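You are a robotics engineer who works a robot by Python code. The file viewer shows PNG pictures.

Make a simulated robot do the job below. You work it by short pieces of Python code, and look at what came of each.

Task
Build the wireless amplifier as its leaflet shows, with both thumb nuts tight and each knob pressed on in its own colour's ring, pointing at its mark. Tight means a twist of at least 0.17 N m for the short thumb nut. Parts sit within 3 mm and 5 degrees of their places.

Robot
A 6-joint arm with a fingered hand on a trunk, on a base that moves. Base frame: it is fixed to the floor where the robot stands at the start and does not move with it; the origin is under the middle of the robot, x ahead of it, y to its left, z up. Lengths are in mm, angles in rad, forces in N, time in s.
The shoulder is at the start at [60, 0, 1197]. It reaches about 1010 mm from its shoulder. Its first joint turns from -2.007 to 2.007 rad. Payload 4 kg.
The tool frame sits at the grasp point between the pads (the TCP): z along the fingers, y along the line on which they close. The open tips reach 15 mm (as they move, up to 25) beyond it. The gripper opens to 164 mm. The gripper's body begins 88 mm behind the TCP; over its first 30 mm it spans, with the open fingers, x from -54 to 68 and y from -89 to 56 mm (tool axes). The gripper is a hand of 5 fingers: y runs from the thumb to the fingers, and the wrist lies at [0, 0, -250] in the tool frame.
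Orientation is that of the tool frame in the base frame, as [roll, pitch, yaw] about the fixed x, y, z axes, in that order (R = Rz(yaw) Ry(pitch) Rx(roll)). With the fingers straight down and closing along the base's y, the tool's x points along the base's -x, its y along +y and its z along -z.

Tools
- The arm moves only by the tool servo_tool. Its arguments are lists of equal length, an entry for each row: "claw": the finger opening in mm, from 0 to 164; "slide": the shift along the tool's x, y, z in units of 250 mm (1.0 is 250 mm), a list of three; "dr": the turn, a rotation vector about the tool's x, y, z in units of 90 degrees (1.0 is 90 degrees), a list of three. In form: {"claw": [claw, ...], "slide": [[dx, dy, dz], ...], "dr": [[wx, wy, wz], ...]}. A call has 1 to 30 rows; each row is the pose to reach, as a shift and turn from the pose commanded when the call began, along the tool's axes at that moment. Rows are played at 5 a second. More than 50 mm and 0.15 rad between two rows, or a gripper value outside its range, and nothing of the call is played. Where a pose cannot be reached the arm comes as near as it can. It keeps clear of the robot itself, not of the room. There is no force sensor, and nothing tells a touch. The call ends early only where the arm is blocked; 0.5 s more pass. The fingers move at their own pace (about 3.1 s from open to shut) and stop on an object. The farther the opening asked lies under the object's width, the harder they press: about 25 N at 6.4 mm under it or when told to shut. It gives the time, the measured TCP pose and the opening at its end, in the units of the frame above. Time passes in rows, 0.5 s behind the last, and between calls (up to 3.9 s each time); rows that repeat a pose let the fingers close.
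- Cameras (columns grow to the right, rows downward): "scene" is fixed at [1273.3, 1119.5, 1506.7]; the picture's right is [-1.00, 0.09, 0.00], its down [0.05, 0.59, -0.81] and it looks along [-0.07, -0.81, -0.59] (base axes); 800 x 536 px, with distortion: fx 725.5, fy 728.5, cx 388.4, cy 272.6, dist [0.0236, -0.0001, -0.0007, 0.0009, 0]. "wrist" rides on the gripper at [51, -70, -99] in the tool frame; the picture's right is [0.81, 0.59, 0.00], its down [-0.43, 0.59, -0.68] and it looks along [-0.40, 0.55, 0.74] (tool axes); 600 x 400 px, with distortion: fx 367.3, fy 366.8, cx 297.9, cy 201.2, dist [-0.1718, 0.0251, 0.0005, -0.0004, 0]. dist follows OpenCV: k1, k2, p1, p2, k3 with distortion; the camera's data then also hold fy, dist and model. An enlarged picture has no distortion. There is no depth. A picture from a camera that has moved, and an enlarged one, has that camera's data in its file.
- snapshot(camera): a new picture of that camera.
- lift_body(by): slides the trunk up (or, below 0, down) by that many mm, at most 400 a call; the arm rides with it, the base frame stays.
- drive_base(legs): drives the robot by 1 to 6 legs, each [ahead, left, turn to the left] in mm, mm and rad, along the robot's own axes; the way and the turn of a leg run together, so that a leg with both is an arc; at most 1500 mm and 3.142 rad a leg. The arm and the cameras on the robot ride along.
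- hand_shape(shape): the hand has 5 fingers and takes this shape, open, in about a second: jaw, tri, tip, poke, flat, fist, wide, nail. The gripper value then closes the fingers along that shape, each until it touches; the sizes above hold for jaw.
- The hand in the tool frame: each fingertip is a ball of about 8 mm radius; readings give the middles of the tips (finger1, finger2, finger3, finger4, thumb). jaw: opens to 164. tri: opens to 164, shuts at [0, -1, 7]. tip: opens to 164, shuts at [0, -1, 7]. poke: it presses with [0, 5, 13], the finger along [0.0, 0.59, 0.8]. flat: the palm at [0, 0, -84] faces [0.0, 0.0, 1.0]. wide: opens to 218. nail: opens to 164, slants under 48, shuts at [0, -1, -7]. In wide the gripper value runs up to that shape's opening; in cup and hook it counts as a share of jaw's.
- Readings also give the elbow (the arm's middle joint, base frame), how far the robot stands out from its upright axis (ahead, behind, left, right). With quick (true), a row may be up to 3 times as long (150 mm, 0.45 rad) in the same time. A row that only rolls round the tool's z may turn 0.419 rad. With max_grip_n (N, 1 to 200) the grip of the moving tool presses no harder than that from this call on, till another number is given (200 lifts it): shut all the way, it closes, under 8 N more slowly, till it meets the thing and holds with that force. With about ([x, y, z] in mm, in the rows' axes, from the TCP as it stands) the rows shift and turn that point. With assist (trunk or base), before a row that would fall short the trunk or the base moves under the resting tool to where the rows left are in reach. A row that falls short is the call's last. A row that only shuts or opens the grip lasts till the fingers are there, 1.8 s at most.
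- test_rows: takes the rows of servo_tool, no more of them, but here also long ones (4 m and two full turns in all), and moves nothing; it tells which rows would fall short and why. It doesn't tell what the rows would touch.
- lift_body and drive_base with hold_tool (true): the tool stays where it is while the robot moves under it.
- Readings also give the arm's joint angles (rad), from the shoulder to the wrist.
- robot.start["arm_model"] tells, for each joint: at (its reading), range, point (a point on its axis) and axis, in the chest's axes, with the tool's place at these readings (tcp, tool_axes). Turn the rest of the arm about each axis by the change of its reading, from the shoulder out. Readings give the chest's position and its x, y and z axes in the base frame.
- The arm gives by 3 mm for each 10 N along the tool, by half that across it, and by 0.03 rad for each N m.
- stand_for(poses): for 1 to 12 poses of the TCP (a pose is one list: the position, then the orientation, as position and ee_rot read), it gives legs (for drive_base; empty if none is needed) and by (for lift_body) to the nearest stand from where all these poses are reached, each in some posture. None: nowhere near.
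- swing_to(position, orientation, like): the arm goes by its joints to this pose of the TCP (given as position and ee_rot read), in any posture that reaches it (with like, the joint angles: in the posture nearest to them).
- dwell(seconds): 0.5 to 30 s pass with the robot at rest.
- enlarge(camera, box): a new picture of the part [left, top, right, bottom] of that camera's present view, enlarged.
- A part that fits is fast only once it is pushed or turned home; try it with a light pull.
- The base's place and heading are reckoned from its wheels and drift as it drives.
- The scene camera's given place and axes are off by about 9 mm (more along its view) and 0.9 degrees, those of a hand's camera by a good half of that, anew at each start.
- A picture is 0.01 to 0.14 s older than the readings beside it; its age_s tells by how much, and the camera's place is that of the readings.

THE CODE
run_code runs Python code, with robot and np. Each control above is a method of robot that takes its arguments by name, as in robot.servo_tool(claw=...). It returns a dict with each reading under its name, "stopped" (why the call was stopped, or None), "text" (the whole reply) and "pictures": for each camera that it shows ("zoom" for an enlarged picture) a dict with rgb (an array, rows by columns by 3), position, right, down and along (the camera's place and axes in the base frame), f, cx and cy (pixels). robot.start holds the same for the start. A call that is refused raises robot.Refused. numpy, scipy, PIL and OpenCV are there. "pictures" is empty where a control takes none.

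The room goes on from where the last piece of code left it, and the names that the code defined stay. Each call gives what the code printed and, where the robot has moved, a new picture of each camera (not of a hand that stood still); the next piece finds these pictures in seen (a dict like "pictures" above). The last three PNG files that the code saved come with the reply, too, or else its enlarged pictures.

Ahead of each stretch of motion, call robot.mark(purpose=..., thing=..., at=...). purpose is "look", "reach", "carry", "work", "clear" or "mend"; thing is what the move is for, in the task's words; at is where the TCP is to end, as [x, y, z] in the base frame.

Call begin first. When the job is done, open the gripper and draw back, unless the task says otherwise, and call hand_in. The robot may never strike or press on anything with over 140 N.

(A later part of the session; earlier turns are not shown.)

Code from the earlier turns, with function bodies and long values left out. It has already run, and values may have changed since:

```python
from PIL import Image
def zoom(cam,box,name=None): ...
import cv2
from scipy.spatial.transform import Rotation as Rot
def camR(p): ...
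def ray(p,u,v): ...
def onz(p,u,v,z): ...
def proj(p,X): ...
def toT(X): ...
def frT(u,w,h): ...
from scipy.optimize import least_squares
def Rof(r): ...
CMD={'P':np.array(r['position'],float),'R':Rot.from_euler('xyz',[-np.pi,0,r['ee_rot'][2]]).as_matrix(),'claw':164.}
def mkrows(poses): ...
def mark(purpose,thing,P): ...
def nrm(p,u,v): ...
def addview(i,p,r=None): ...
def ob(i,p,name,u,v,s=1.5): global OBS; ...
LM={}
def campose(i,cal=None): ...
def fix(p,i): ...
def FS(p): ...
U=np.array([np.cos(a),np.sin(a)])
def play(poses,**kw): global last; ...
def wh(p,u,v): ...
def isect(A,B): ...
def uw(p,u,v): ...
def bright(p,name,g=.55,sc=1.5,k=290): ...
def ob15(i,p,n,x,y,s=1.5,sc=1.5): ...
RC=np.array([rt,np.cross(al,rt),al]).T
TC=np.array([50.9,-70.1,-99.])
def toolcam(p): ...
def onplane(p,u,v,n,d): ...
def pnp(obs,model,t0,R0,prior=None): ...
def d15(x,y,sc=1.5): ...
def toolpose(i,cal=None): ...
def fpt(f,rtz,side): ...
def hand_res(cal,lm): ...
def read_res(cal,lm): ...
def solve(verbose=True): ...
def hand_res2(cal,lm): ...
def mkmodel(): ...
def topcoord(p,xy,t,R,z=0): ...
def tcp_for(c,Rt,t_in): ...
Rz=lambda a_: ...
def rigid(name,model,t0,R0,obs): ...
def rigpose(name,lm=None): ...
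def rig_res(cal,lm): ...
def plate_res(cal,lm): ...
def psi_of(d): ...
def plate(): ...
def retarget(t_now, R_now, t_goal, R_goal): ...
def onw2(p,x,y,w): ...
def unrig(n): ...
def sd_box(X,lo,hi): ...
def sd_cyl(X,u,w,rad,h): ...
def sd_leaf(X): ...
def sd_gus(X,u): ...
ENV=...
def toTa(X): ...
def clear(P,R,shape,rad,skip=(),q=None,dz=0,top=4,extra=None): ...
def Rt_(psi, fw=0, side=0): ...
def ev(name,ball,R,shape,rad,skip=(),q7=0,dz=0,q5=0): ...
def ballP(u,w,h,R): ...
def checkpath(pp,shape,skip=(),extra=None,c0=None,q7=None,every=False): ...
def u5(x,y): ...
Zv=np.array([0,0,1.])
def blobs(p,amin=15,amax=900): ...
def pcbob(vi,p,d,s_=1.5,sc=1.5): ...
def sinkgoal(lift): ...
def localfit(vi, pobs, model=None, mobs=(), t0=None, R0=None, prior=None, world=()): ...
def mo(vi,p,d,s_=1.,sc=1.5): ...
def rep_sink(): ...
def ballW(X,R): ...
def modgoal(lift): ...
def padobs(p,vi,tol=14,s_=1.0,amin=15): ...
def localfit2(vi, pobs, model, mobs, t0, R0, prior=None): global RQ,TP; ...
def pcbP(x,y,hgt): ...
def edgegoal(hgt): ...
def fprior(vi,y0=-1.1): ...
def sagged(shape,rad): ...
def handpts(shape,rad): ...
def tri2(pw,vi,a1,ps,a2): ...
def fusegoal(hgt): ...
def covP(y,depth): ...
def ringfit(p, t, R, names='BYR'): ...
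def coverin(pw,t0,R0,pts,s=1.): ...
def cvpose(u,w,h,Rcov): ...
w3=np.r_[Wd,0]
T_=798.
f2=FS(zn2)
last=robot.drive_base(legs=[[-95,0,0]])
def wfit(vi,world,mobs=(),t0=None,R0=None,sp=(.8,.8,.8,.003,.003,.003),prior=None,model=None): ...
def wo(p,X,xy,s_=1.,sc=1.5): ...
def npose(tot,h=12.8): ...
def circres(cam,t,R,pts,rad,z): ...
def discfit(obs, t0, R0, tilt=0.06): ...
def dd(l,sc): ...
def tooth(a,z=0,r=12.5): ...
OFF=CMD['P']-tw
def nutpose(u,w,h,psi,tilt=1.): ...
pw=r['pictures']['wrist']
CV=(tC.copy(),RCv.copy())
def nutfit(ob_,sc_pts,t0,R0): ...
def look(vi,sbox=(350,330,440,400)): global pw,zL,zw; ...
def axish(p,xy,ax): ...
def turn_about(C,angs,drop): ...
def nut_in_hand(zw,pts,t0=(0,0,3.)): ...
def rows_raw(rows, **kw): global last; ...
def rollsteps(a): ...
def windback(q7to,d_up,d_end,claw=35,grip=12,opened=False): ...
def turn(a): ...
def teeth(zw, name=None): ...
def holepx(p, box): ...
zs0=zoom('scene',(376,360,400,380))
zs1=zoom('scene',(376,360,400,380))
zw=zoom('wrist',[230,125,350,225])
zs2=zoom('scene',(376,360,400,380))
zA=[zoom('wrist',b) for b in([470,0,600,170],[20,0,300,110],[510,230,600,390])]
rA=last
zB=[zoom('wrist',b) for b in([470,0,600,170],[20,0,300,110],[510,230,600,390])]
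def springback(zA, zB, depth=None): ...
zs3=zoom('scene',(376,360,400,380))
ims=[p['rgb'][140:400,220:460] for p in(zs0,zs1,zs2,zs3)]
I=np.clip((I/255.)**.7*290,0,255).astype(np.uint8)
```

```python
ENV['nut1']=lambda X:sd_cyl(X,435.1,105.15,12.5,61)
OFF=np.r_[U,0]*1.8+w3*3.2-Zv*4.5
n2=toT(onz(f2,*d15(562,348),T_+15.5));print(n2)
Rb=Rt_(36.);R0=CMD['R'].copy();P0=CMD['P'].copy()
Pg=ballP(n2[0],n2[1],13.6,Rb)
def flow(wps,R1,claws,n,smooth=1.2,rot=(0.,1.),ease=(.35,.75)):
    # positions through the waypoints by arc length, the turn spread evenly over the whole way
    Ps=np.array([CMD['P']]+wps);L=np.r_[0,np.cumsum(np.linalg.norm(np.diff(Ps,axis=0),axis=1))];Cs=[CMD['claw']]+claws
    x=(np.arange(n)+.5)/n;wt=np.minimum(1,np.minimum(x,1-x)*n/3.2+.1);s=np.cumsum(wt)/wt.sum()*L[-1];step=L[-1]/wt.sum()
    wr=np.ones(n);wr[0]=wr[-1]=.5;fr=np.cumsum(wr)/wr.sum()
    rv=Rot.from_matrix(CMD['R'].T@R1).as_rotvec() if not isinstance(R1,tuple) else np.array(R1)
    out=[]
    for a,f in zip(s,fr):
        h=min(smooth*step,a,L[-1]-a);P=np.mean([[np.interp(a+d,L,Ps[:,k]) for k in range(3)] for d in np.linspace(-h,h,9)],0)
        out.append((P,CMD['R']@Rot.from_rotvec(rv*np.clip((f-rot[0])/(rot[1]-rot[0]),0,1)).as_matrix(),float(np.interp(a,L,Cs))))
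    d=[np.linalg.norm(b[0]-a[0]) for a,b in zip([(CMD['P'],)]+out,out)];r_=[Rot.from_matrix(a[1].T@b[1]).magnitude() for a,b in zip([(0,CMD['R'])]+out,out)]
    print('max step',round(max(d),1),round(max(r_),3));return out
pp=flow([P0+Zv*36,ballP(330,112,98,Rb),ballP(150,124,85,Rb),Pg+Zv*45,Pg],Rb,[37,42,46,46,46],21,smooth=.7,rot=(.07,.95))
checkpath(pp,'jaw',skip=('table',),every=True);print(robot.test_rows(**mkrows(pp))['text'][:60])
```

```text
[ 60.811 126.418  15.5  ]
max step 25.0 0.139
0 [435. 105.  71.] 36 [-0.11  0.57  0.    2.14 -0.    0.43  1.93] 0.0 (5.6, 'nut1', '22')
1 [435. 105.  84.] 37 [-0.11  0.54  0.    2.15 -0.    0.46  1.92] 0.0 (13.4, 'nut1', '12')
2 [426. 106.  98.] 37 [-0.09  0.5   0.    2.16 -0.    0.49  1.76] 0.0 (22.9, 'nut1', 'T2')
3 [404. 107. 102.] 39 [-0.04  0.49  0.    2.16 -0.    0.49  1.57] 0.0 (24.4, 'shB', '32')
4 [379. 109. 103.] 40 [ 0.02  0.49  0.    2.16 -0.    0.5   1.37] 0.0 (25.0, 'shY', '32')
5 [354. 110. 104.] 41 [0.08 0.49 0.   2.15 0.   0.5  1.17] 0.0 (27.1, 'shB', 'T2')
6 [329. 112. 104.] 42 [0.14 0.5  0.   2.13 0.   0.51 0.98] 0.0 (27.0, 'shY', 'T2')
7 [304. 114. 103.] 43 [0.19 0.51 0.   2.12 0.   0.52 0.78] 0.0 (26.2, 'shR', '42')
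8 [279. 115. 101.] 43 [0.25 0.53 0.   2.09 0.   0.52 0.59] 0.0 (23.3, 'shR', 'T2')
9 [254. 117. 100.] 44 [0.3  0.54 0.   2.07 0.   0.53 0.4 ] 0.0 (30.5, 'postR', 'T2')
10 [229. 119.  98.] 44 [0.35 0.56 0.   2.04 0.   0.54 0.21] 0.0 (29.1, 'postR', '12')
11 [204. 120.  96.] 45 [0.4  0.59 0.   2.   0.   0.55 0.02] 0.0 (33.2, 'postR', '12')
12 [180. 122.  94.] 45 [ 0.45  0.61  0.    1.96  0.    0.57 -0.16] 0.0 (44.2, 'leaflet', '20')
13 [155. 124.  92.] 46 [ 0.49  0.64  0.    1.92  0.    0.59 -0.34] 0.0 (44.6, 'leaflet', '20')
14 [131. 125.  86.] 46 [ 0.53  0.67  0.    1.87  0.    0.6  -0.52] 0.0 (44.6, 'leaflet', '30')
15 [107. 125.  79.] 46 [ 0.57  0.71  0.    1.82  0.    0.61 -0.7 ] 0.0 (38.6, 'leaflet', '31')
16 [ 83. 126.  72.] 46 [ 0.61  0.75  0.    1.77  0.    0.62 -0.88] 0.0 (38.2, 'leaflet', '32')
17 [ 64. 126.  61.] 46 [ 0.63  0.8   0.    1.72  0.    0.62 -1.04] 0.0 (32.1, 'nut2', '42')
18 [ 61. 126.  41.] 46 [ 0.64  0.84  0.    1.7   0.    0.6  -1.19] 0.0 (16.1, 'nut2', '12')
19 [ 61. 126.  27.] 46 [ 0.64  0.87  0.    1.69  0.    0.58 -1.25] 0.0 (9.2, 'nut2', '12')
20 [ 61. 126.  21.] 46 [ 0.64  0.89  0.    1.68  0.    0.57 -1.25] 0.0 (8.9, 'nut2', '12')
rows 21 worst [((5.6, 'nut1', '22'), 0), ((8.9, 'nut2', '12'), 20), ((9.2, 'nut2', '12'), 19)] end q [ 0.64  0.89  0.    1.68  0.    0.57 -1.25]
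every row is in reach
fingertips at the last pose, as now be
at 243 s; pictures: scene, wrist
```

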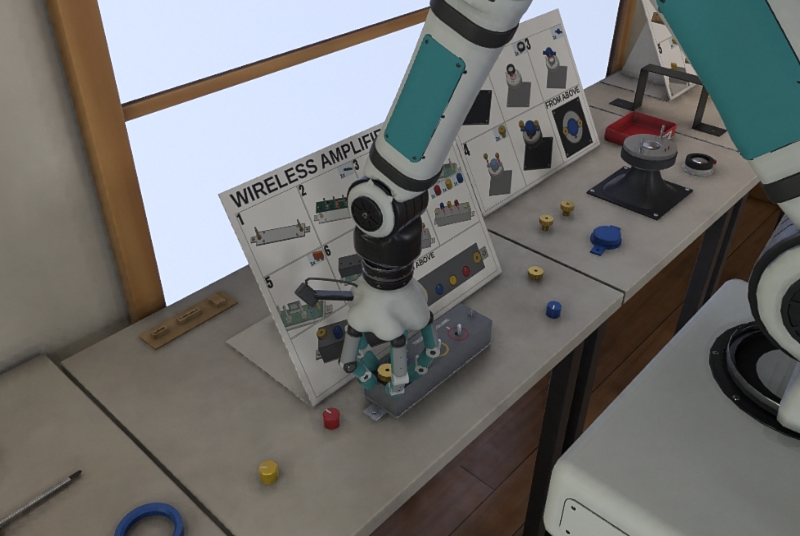

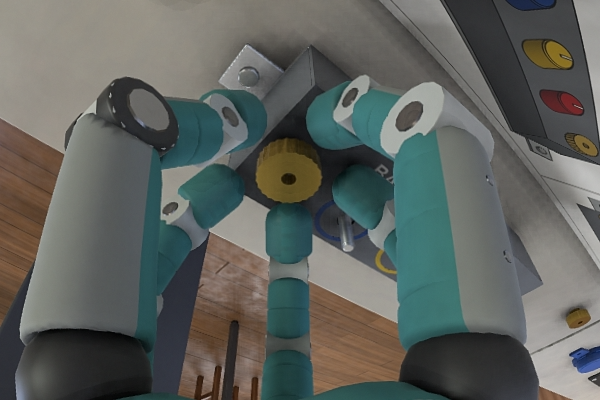

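```python
pp=flow([P0+Zv*36,ballP(330,112,98,Rb),ballP(150,124,85,Rb),Pg+Zv*48,Pg+Zv*2.5],Rb,[37,42,46,46,46],21,smooth=.7,rot=(.07,.95))
mark('reach','thumb nut',Pg-OFF)
play(pp)
look('W48',(500,230,590,300))
```

```text
max step 25.0 0.139
t 248.1 cmd [ 62.611 129.618  18.6  ] meas-cmd [-2.658 -3.534  6.4  ] drot [-0.002 -0.003  0.002] width 43.1 chest z 1194.6 q7 -1.258 {}
at 248 s; pictures: scene, wrist, z1.png, z3.png
```

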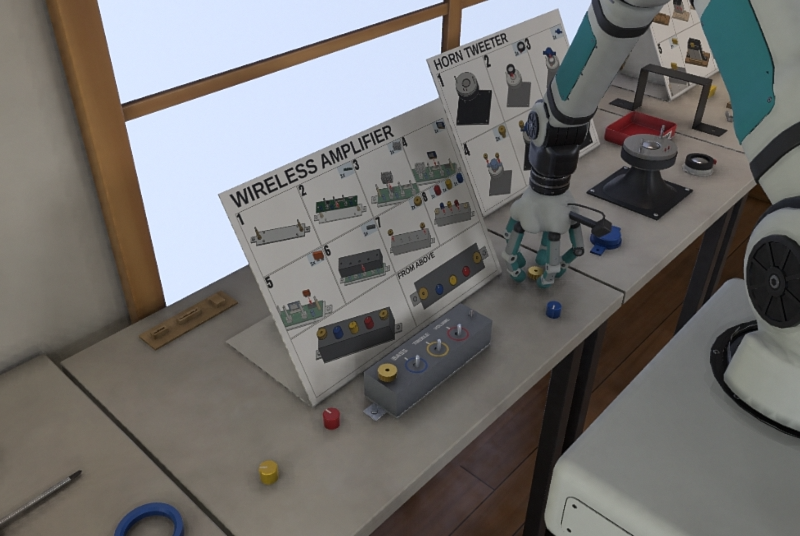

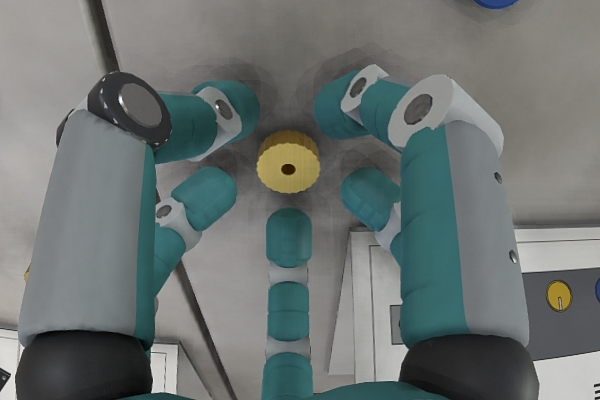

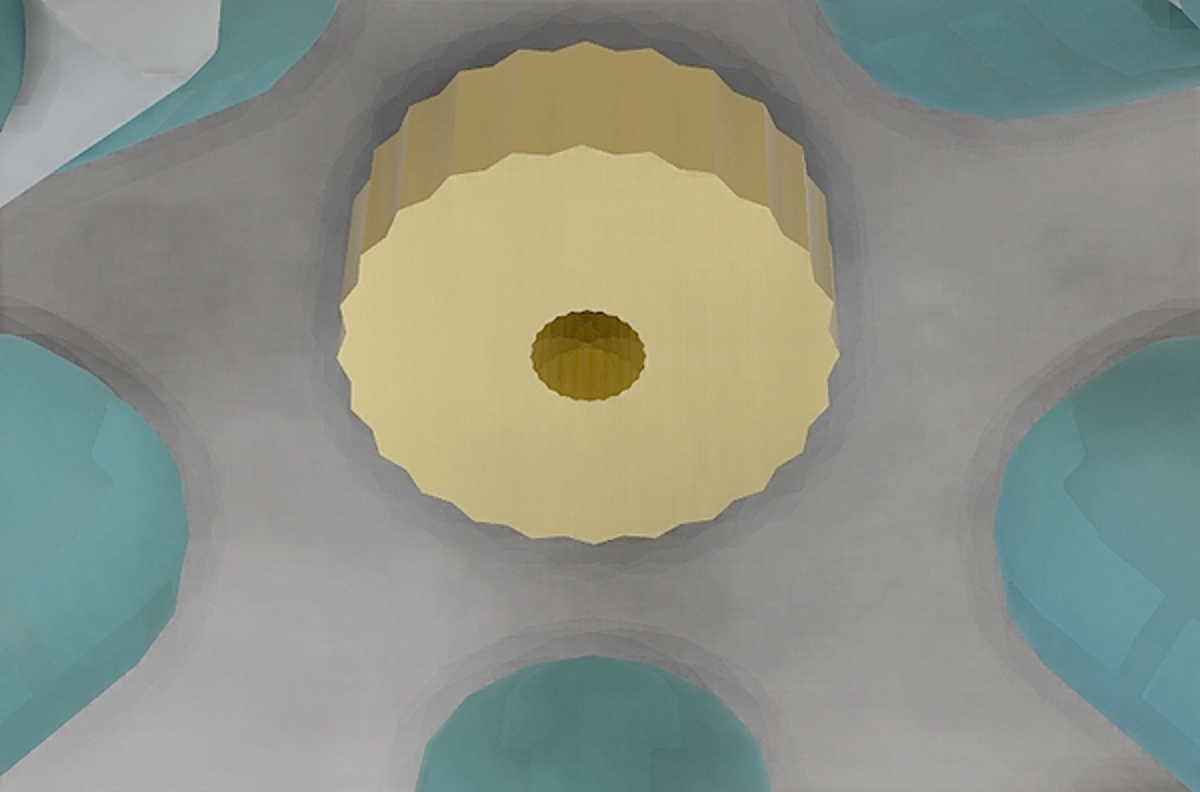

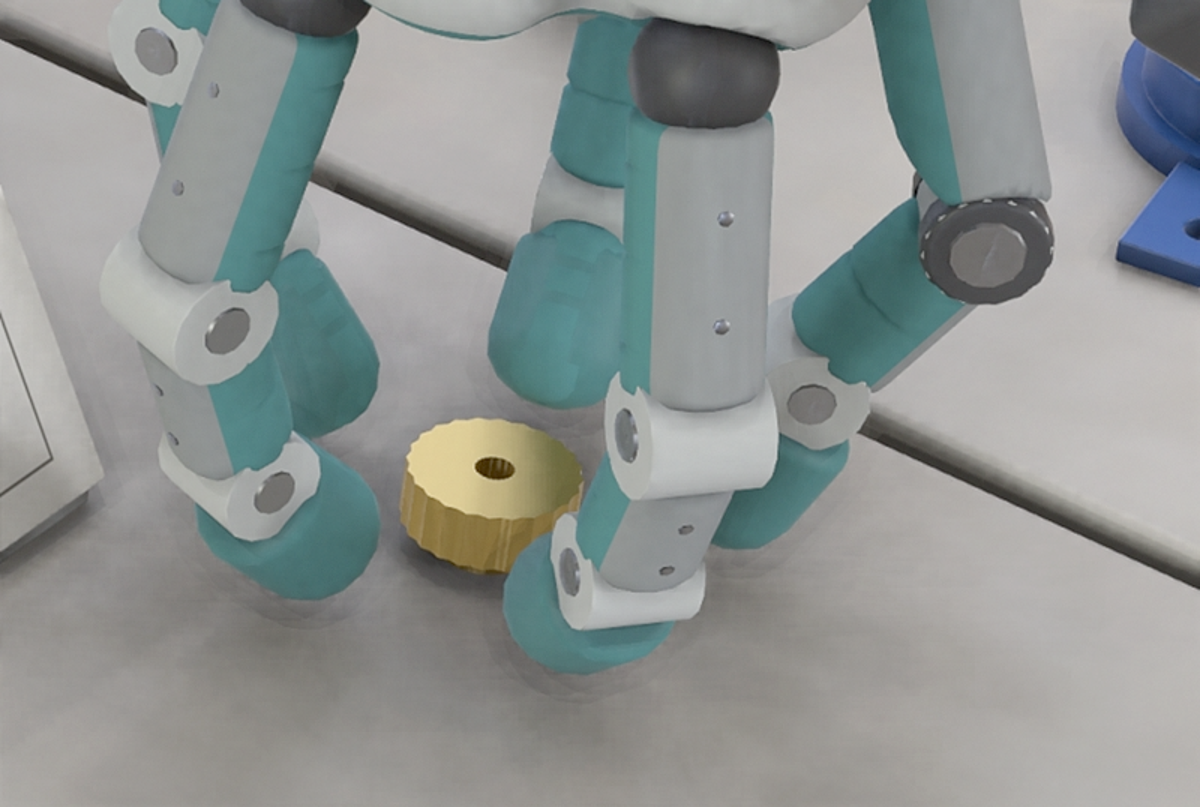

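```python
def nut_hand(vi,zw,pts,z0=3):
    tw,Rw=toolpose(vi);cw=fix(zw,vi);mdl={k:(np.zeros(3) if k=='c' else tooth(*k)) for k in pts}
    t_,R_,res=pnp([(cw,k,np.array(d15(*xy,2))) for k,xy in pts.items()],mdl,tw+Rw@[0,0,z0],Rw)
    print('in hand',(Rw.T@(t_-tw)).round(2),np.degrees(Rot.from_matrix(Rw.T@R_).as_rotvec()).round(1),'res',(res*2).round(1),'tool',toT(tw),'nut',toT(t_));return Rw.T@(t_-tw),Rw.T@R_
t_,R_=nut_hand('W48',zw,{'c':(588.5,355.5),(0,0):(840,354),(180,0):(337,357),(90,0):(594,545),(-90,0):(583,145),(-90,9):(587,41),(45,0):(764,491),(135,0):(421,492),(-45,0):(769,206),(225,0):(399,210),(-45,9):(764,103),(225,9):(410,106)},8)
print(pw.get('age_s'),toT(last['position']))
```

```text
in hand [ 0.36 -0.23  8.68] [-0.  -0.1 -0.7] res [ 0.1  0.4  0.1  0.3  0.1  0.5 -0.  -0.6 -0.5 -1.5 -1.3 -0.1 -0.9 -0.6  0.8  0.5  1.   1.3 -0.2 -0.4  0.4  0.5  0.3 -0.2] tool [ 61.372 127.368  23.976] nut [ 61.51  127.022  15.293]
0.029 [ 59.953 126.083  25.   ]
at 248 s; pictures: none, as the robot has not moved
```

```python
P0=CMD['P'].copy();P1=P0+Rb@np.array([.4,.1,4.1])
mark('reach','thumb nut',P1-OFF)
play([((P0+P1)/2,Rb,40),(P1,Rb,35),(P1,Rb,0)],max_grip_n=12);print(last['fingertips'])
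mark('carry','thumb nut',P1-OFF+Zv*40)
play([(P1+Zv*d,Rb,0) for d in(2,8,18,29,36)]);print(last['fingertips'])
look('W49',(500,220,590,290))
```

```text
t 250.3 cmd [ 62.993 129.464  14.5  ] meas-cmd [-0.855 -3.772  5.5  ] drot [-0.002 -0.001  0.002] width 20.1 chest z 1194.6 q7 -1.258 {}
[[16.2, -4.9, 5.5], [9.9, 13.5, 6.1], [-9.6, 15.1, 5.9], [-16.8, -6.7, 7.3], [0.1, -17.1, 5.8]]
t 251.8 cmd [ 62.993 129.464  50.5  ] meas-cmd [-1.649 -4.677  3.8  ] drot [-0.002 -0.003  0.002] width 20.2 chest z 1194.6 q7 -1.258 {}
[[16.3, -5.9, 6.8], [9.9, 13.5, 6.1], [-9.6, 15.1, 5.9], [-17.1, -5.9, 5.2], [0.1, -17.1, 5.8]]
at 252 s; pictures: scene, wrist, z1.png, z3.png
```

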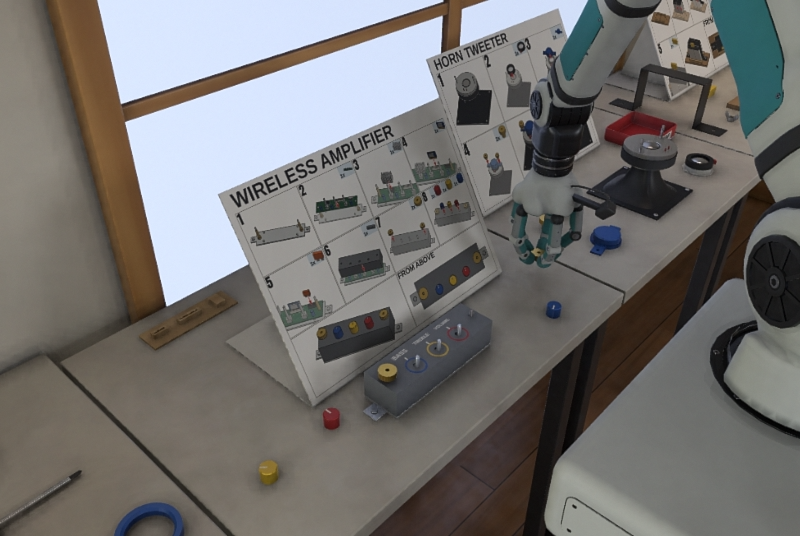

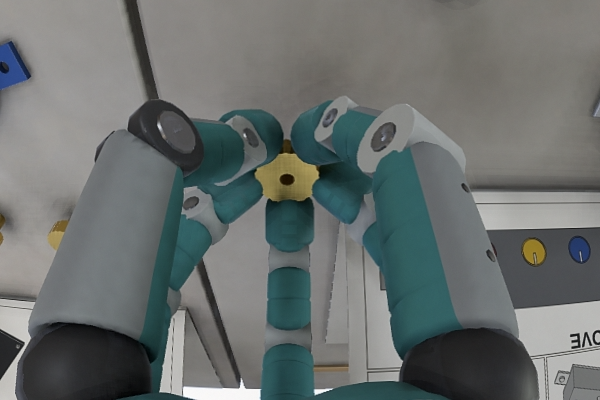

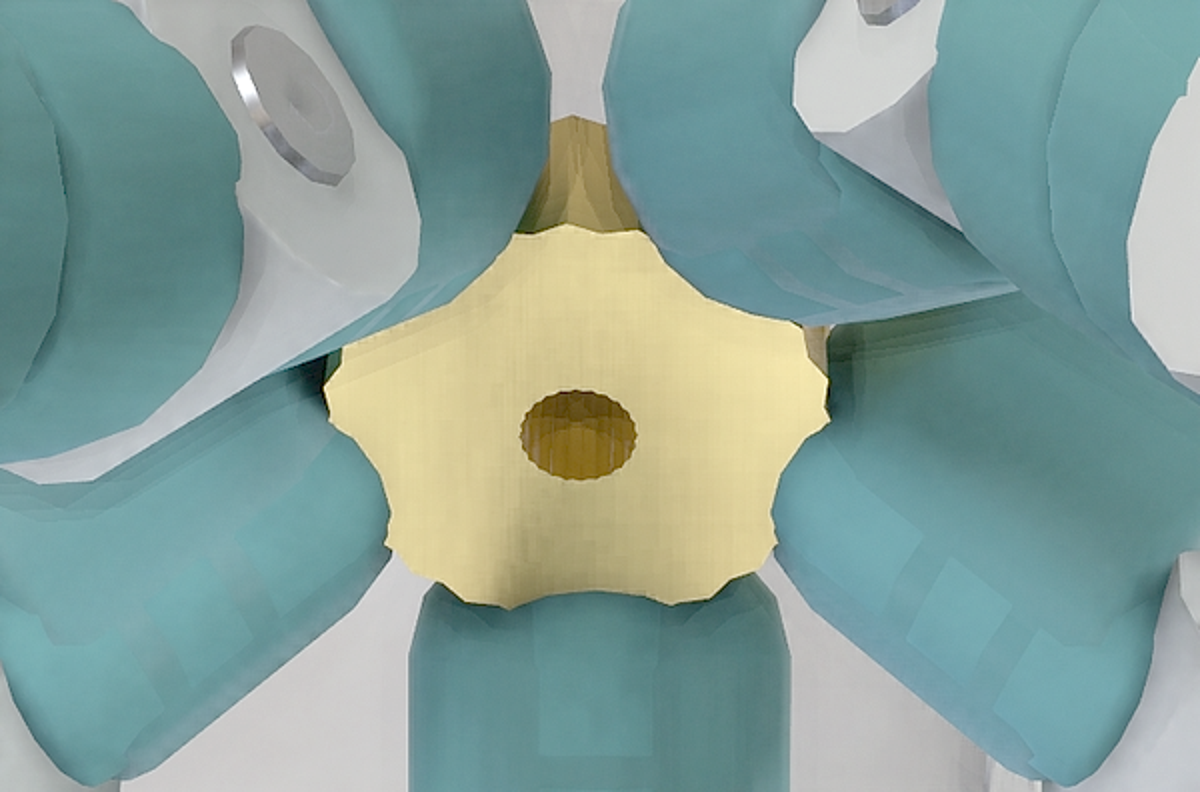

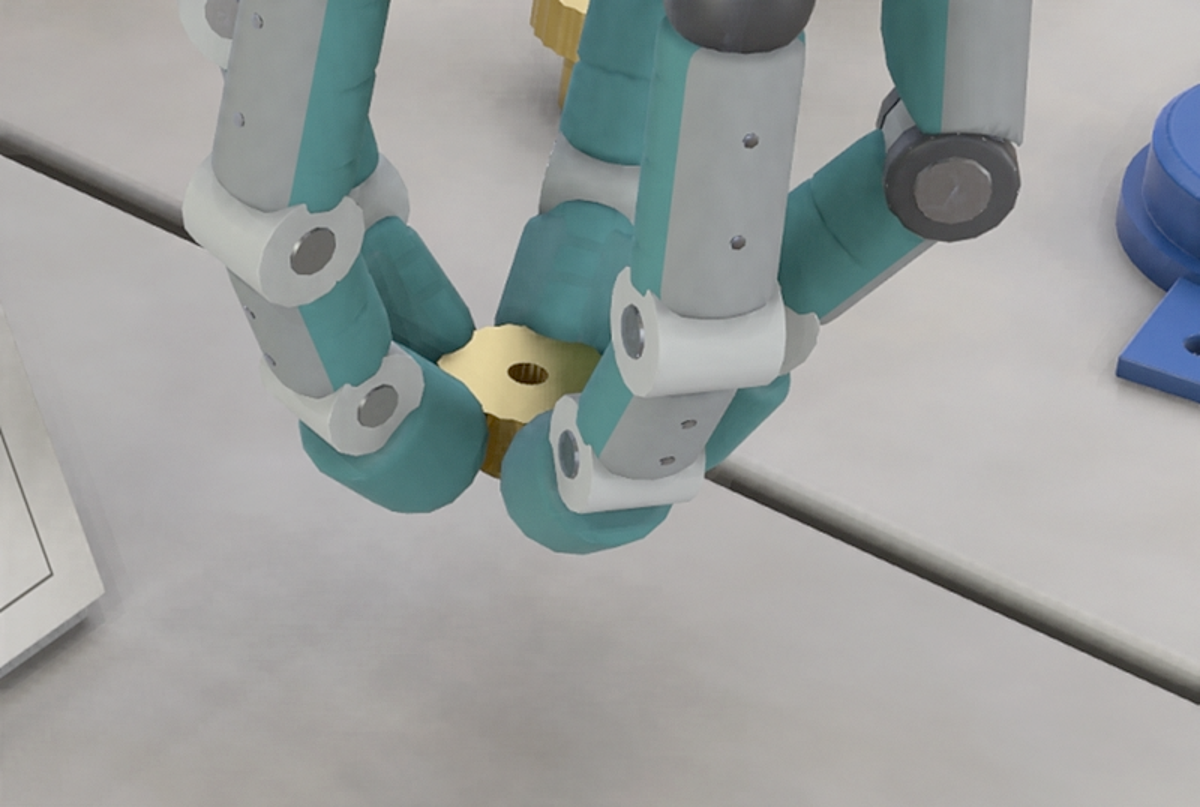

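```python
tni,Rni=nut_hand('W49',zw,{'c':(578,435),(-15,0):(828,380),(195,0):(323,386),(-90,0):(571,224),(-90,9):(575,115),(-75,0):(641,230),(60,0):(712,595),(120,0):(455,597),(45,0):(756,572)},4)
zc=zoom('scene',(425,300,495,360));bright(zc,'z1',sc=2,g=.7)
zc2=zoom('scene',(385,330,455,390));bright(zc2,'z2',sc=2,g=.7)
```

```text
in hand [-0.36 -0.01  3.2 ] [ 0.4  0.3 -0.8] res [-0.4  0.2  1.1  1.4 -0.4 -1.3 -0.6 -0.2 -0.7 -2.1  0.7  1.  -6.4  2.5  5.7  2.1  1.  -3.5] tool [ 60.985 125.765  55.101] nut [ 60.69  125.979  51.901]
at 252 s; pictures: z1.png, z2.png
```

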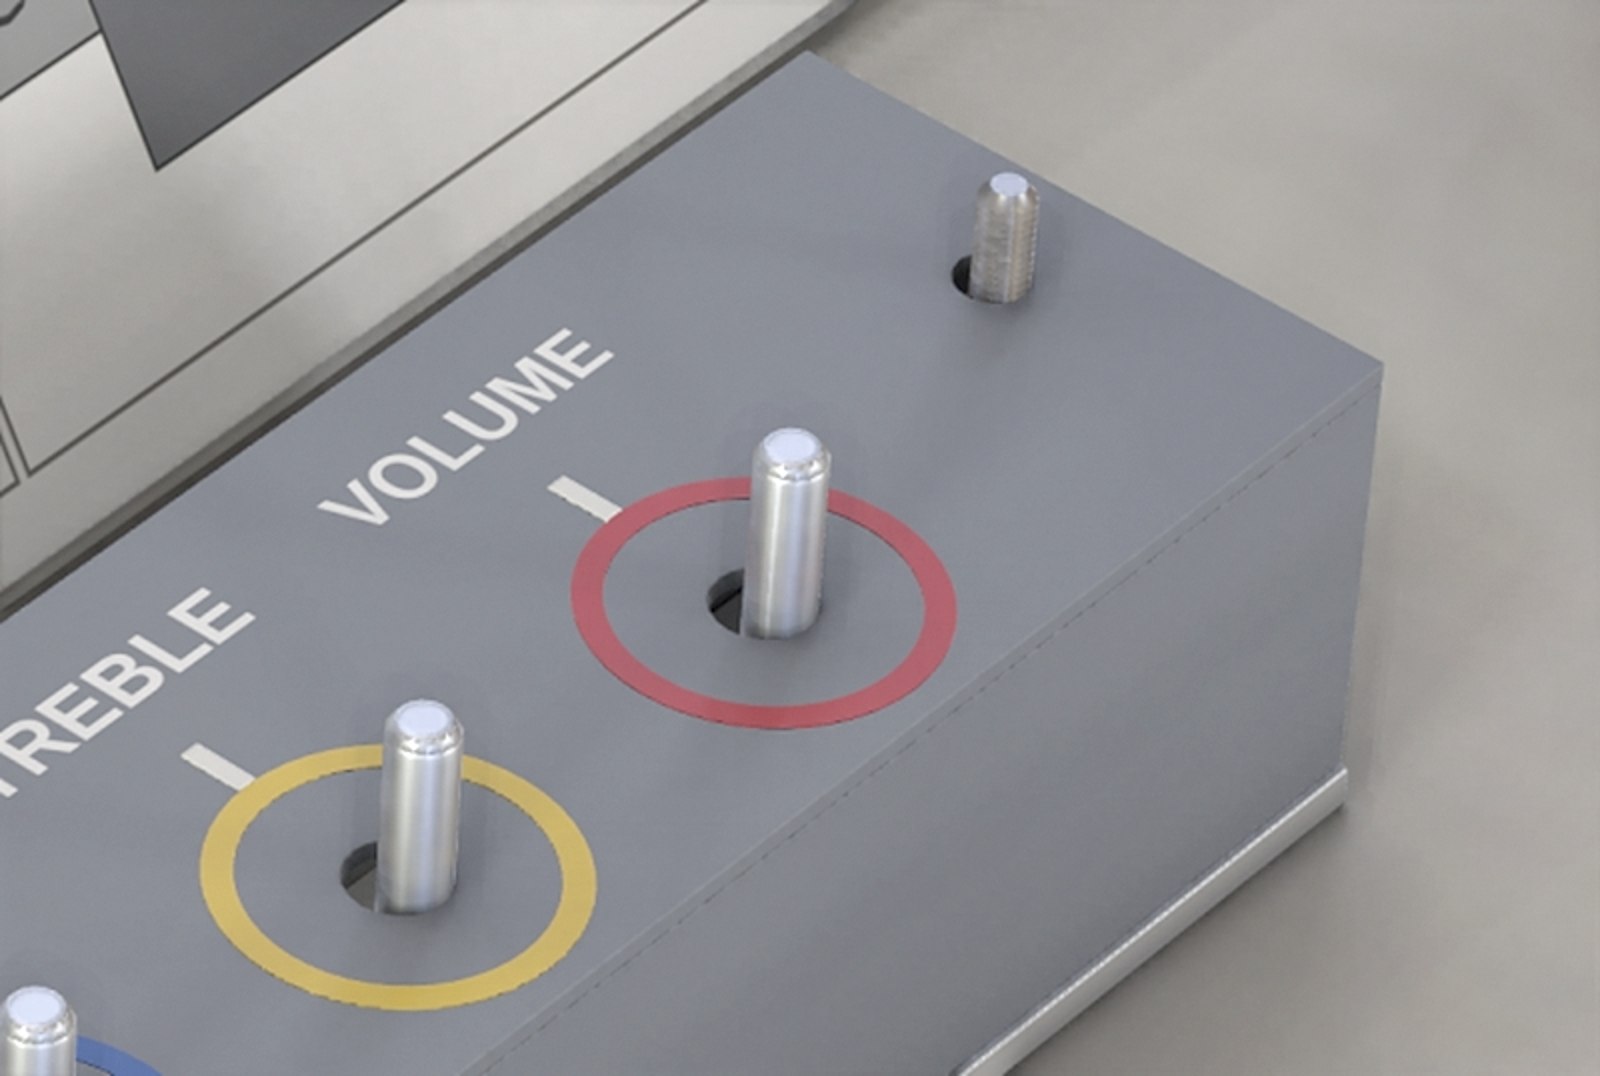

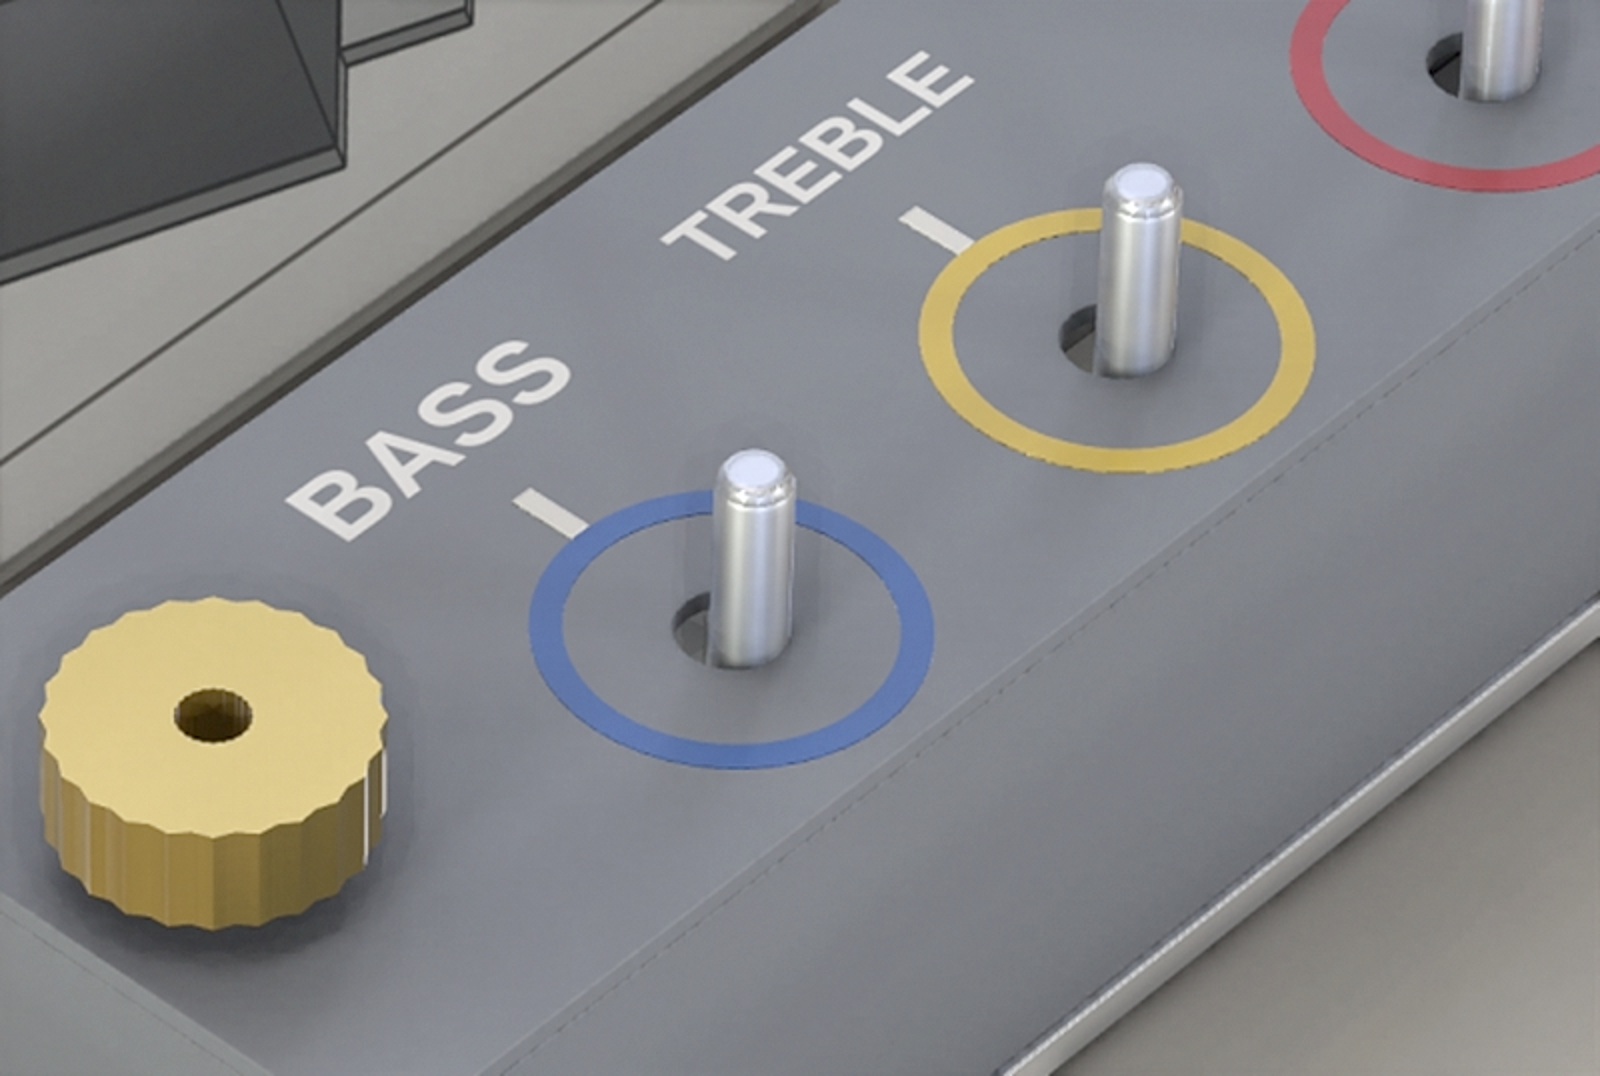

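```python
c1=FS(zc);c2=FS(zc2);hz=T_+46.9
for n,c,xy in(('cvBR',c1,(807,50)),('cvFR',c1,(1383,362)),('Et',c1,(567,327)),('Eb',c1,(613,353)),('Vt',c1,(317,507)),('Vb',c1,(378,524)),('mRo',c1,(557,480)),('mYo',c1,(191,748)),('E2t',c1,(208,586)),('E2b',c1,(255,614)),('Tt',c2,(660,239)),('Tb',c2,(727,259)),('Bt',c2,(284,501)),('Bb',c2,(347,542)),('mBo',c2,(522,493))):
    LM[n]=onz(c,*d15(*xy,2),hz);print(n,toT(LM[n]).round(1),(CV[1].T@(LM[n]-CV[0])).round(1))
for c,nm in((c1,'R'),(c1,'Y'),(c2,'B')):
    rf=ringfit(c,*CV,names=nm);LM['ring'+nm]=onz(c,*rf[nm],hz);print(nm,toT(LM['ring'+nm]))
print('postR',toT(onz(c1,*d15(1008,184,2),T_+56.7)),toT(LM['postR']))
for n,c,xy in(('R',c1,(792,443)),('Y',c1,(424,717)),('B',c2,(754,467))): print(n,[toT(onz(c,*d15(*xy,2),T_+h_)).round(2) for h_ in(62.3,62.9)])
```

```text
cvBR [246.2 137.2  46.9] [-101.3   29.5   -0.1]
cvFR [245.8  78.5  46.9] [-101.1  -29.2   -0. ]
Et [287.5 128.1  46.9] [-59.9  20.9  -0.1]
Eb [287.5 123.4  46.9] [-59.9  16.1  -0.1]
Vt [318.3 127.9  46.9] [-29.1  20.9  -0.1]
Vb [316.5 123.1  46.9] [-30.8  16.1  -0.1]
mRo [302.7 116.4  46.9] [-44.6   9.3  -0.1]
mYo [346.7 116.   46.9] [-0.5  9.3 -0. ]
E2t [331.4 127.7  46.9] [-16.   20.8  -0.1]
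E2b [331.4 122.9  46.9] [-15.9  16.   -0. ]
Tt [362.5 127.6  46.9] [15.1 21.1 -0. ]
Tb [360.6 122.4  46.9] [13.3 15.8 -0. ]
Bt [403.9 127.9  46.9] [56.5 21.7 -0. ]
Bb [403.9 121.4  46.9] [56.6 15.3  0. ]
mBo [390.9 115.7  46.9] [43.6  9.4  0. ]
  ring R [-0.24  0.26] 13.8 0.94
R [302.835  95.388  46.9  ]
  ring Y [-0.14  0.27] 13.8 0.94
Y [346.905  95.001  46.9  ]
  ring B [-0.    0.29] 13.79 0.97
B [391.011  94.622  46.9  ]
postR [258.793 106.999  56.7  ] [259.345 106.602  56.781]
R [array([301.4 ,  94.83,  62.3 ]), array([301.99,  94.4 ,  62.9 ])]
Y [array([345.62,  94.32,  62.3 ]), array([346.17,  93.88,  62.9 ])]
B [array([389.73,  94.01,  62.3 ]), array([390.23,  93.58,  62.9 ])]
at 252 s; pictures: none, as the robot has not moved
```

```python
LM['postR']=frT(259.1,106.75,56.8)
for n,q in(('R',(302.0,94.4)),('Y',(346.15,93.9)),('B',(390.25,93.55))):
    LM['sh'+n]=frT(q[0],q[1],62.9);ENV['sh'+n]=(lambda X,q=q:sd_cyl(X,q[0],q[1],3,63))
tni=np.array([-0.5,0.2,3.6]);Rni=np.eye(3)
Pe,Re=nutpose(259.1,106.75,73.0,148.)
P0=CMD['P'].copy()
pp=flow([P0+frT(30,-3,24)-frT(0,0,0),Pe+frT(-45,3,13)-frT(0,0,0),Pe+Zv*11,Pe],Re,[0]*4,17,smooth=.6,rot=(0,.97))
exn=np.array([[5*np.cos(a),5*np.sin(a),16.6,1] for a in np.arange(0,6.2,.5)]+[[0,0,16.6,1]],float)
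checkpath(pp,'jaw',skip=('nut2',),extra=exn,c0=20);print(robot.test_rows(**mkrows(pp))['text'][:60])
mark('carry','thumb nut',Pe-OFF)
play(pp);print(last['fingertips'],last['joint angles'])
look('W50',(435,275,515,340));bright(pw,'w0',sc=2)
```

```text
max step 15.1 0.126
rows 17 worst [((2.0, 'postR', 'held'), 16), ((5.9, 'postR', 'held'), 15), ((11.3, 'postR', 'held'), 14)] end q [ 0.3   0.58  0.    2.1  -0.    0.46 -2.86]
every row is in reach
fingertips at the last pose, as now be
t 256.0 cmd [260.37  109.855  72.1  ] meas-cmd [-0.825 -3.038  5.3  ] drot [0.001 0.002 0.004] width 20.7 chest z 1195.3 q7 -2.861 {}
[[16.1, -4.7, 6.3], [9.9, 13.5, 6.1], [-11.1, 14.9, 5.8], [-17.1, -5.9, 5.2], [0.1, -17.1, 5.8]] [0.298, 0.574, 0.0, 2.103, -0.003, 0.461, -2.861]
at 256 s; pictures: scene, wrist, z1.png, z3.png, w0.png
```

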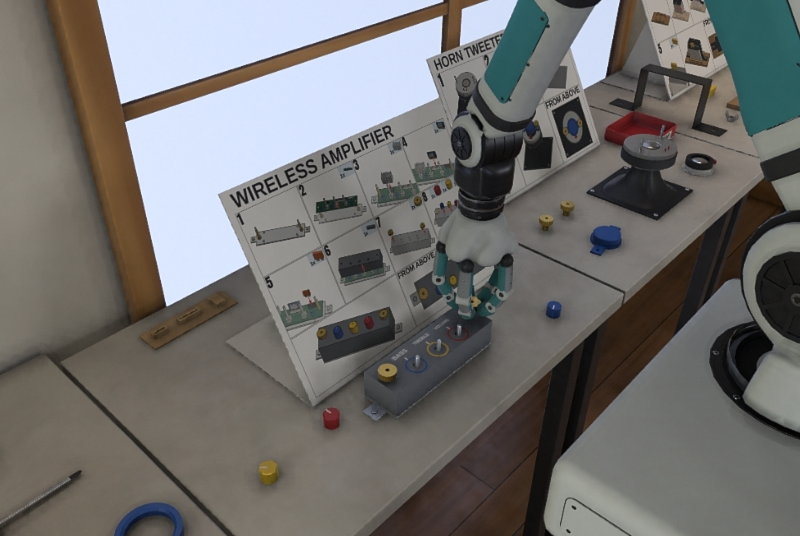

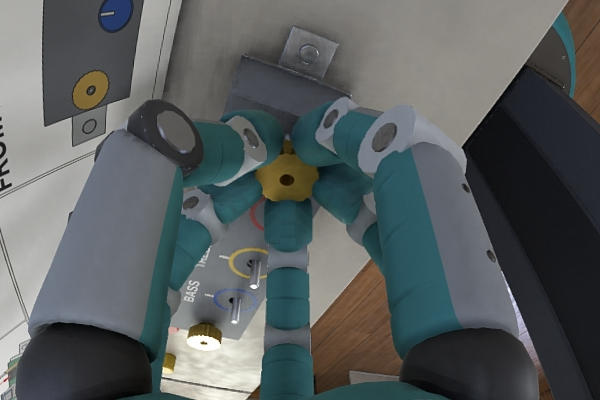

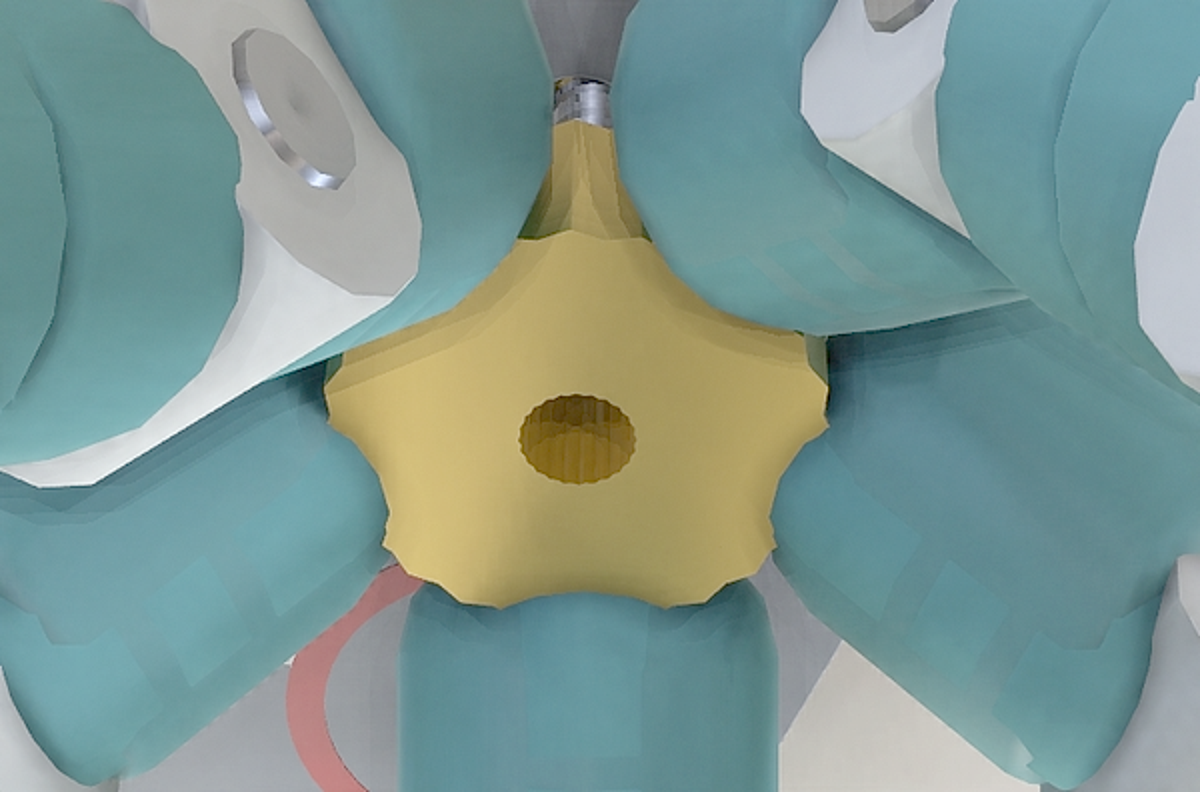

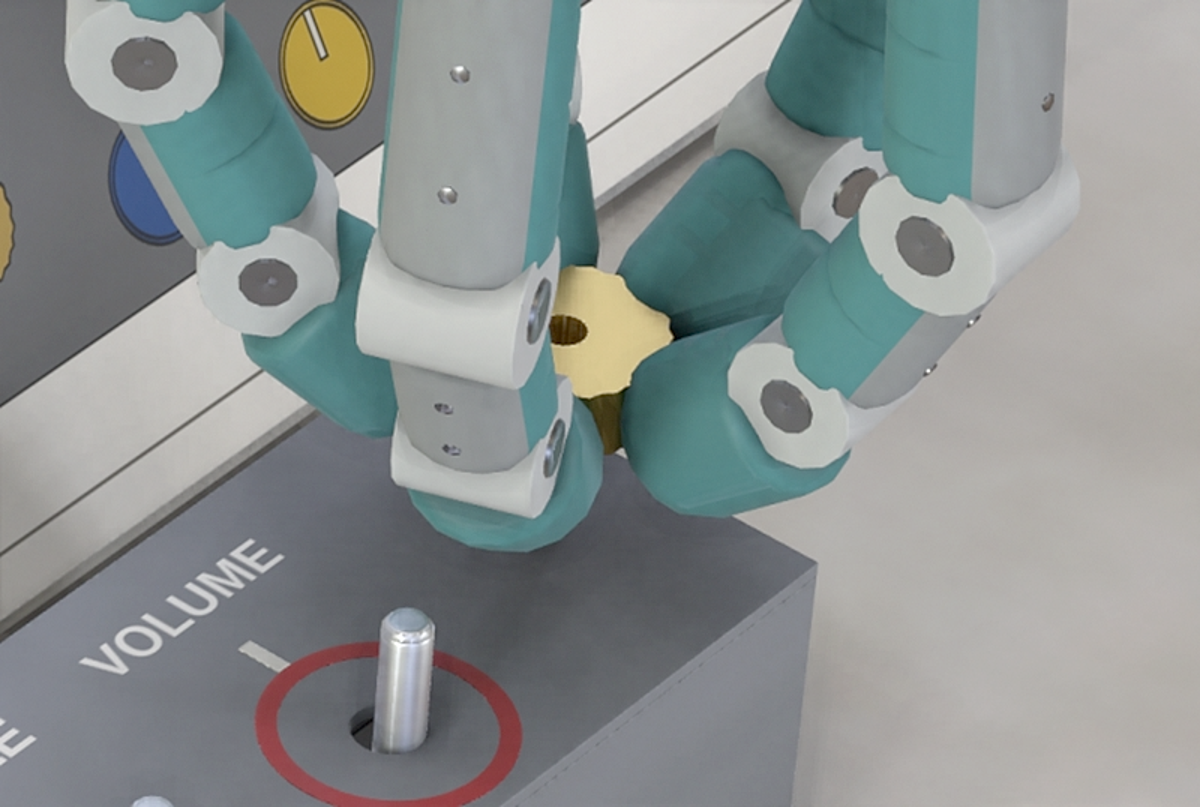

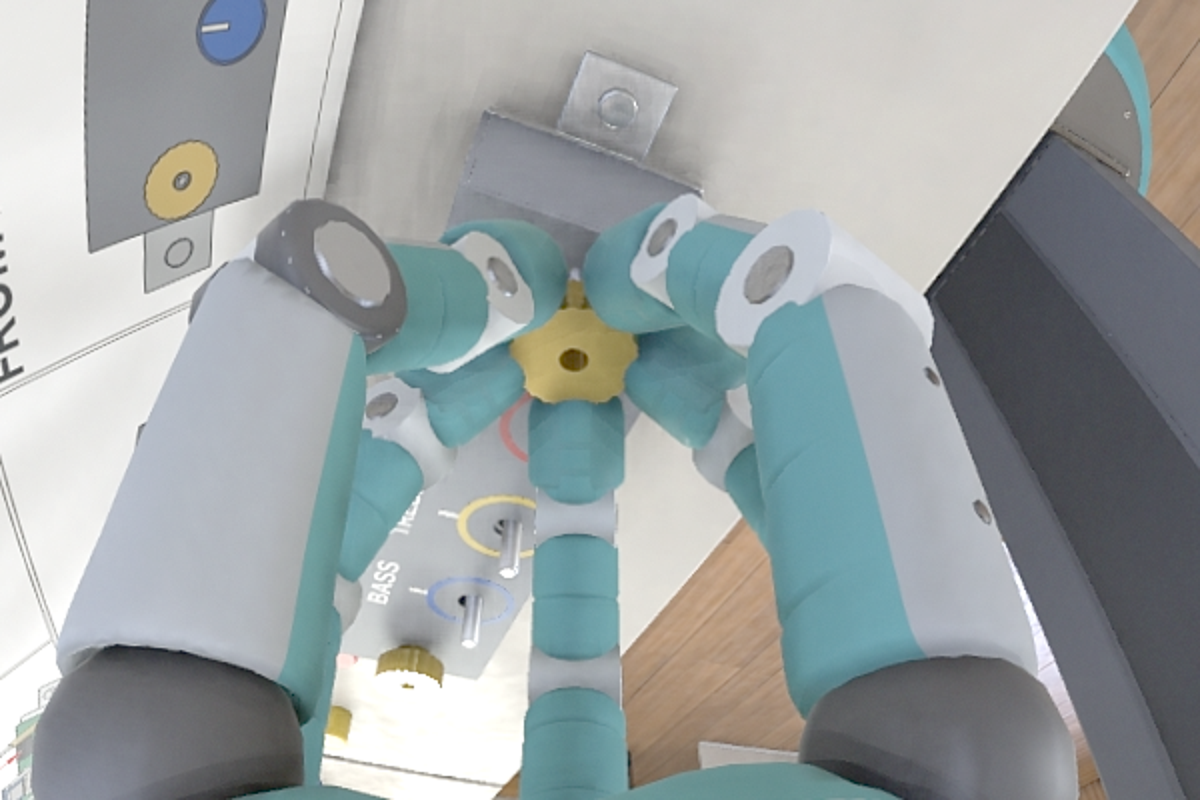

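```python
za=zoom('wrist',[215,20,365,120]);bright(za,'z1',sc=2)
zb=zoom('wrist',[160,235,310,335]);bright(zb,'z2',sc=2,g=.9,k=260)
for n in('scrR','tabFR','plBR','plFR','cvBR'): print(n,toT(LM[n]).round(1),(proj(fix(za,'W50'),LM[n])[0]*2).round())
```

```text
scrR [235.2 106.7   8.4] [737. 306.]
tabFR [223.9  95.7   2.3] [961. 170.]
plBR [247.1 136.    5.3] [252. 286.]
plFR [246.2  77.6   4.7] [1051.  587.]
cvBR [246.2 137.2  46.9] [149. 552.]
at 256 s; pictures: z1.png, z2.png
```

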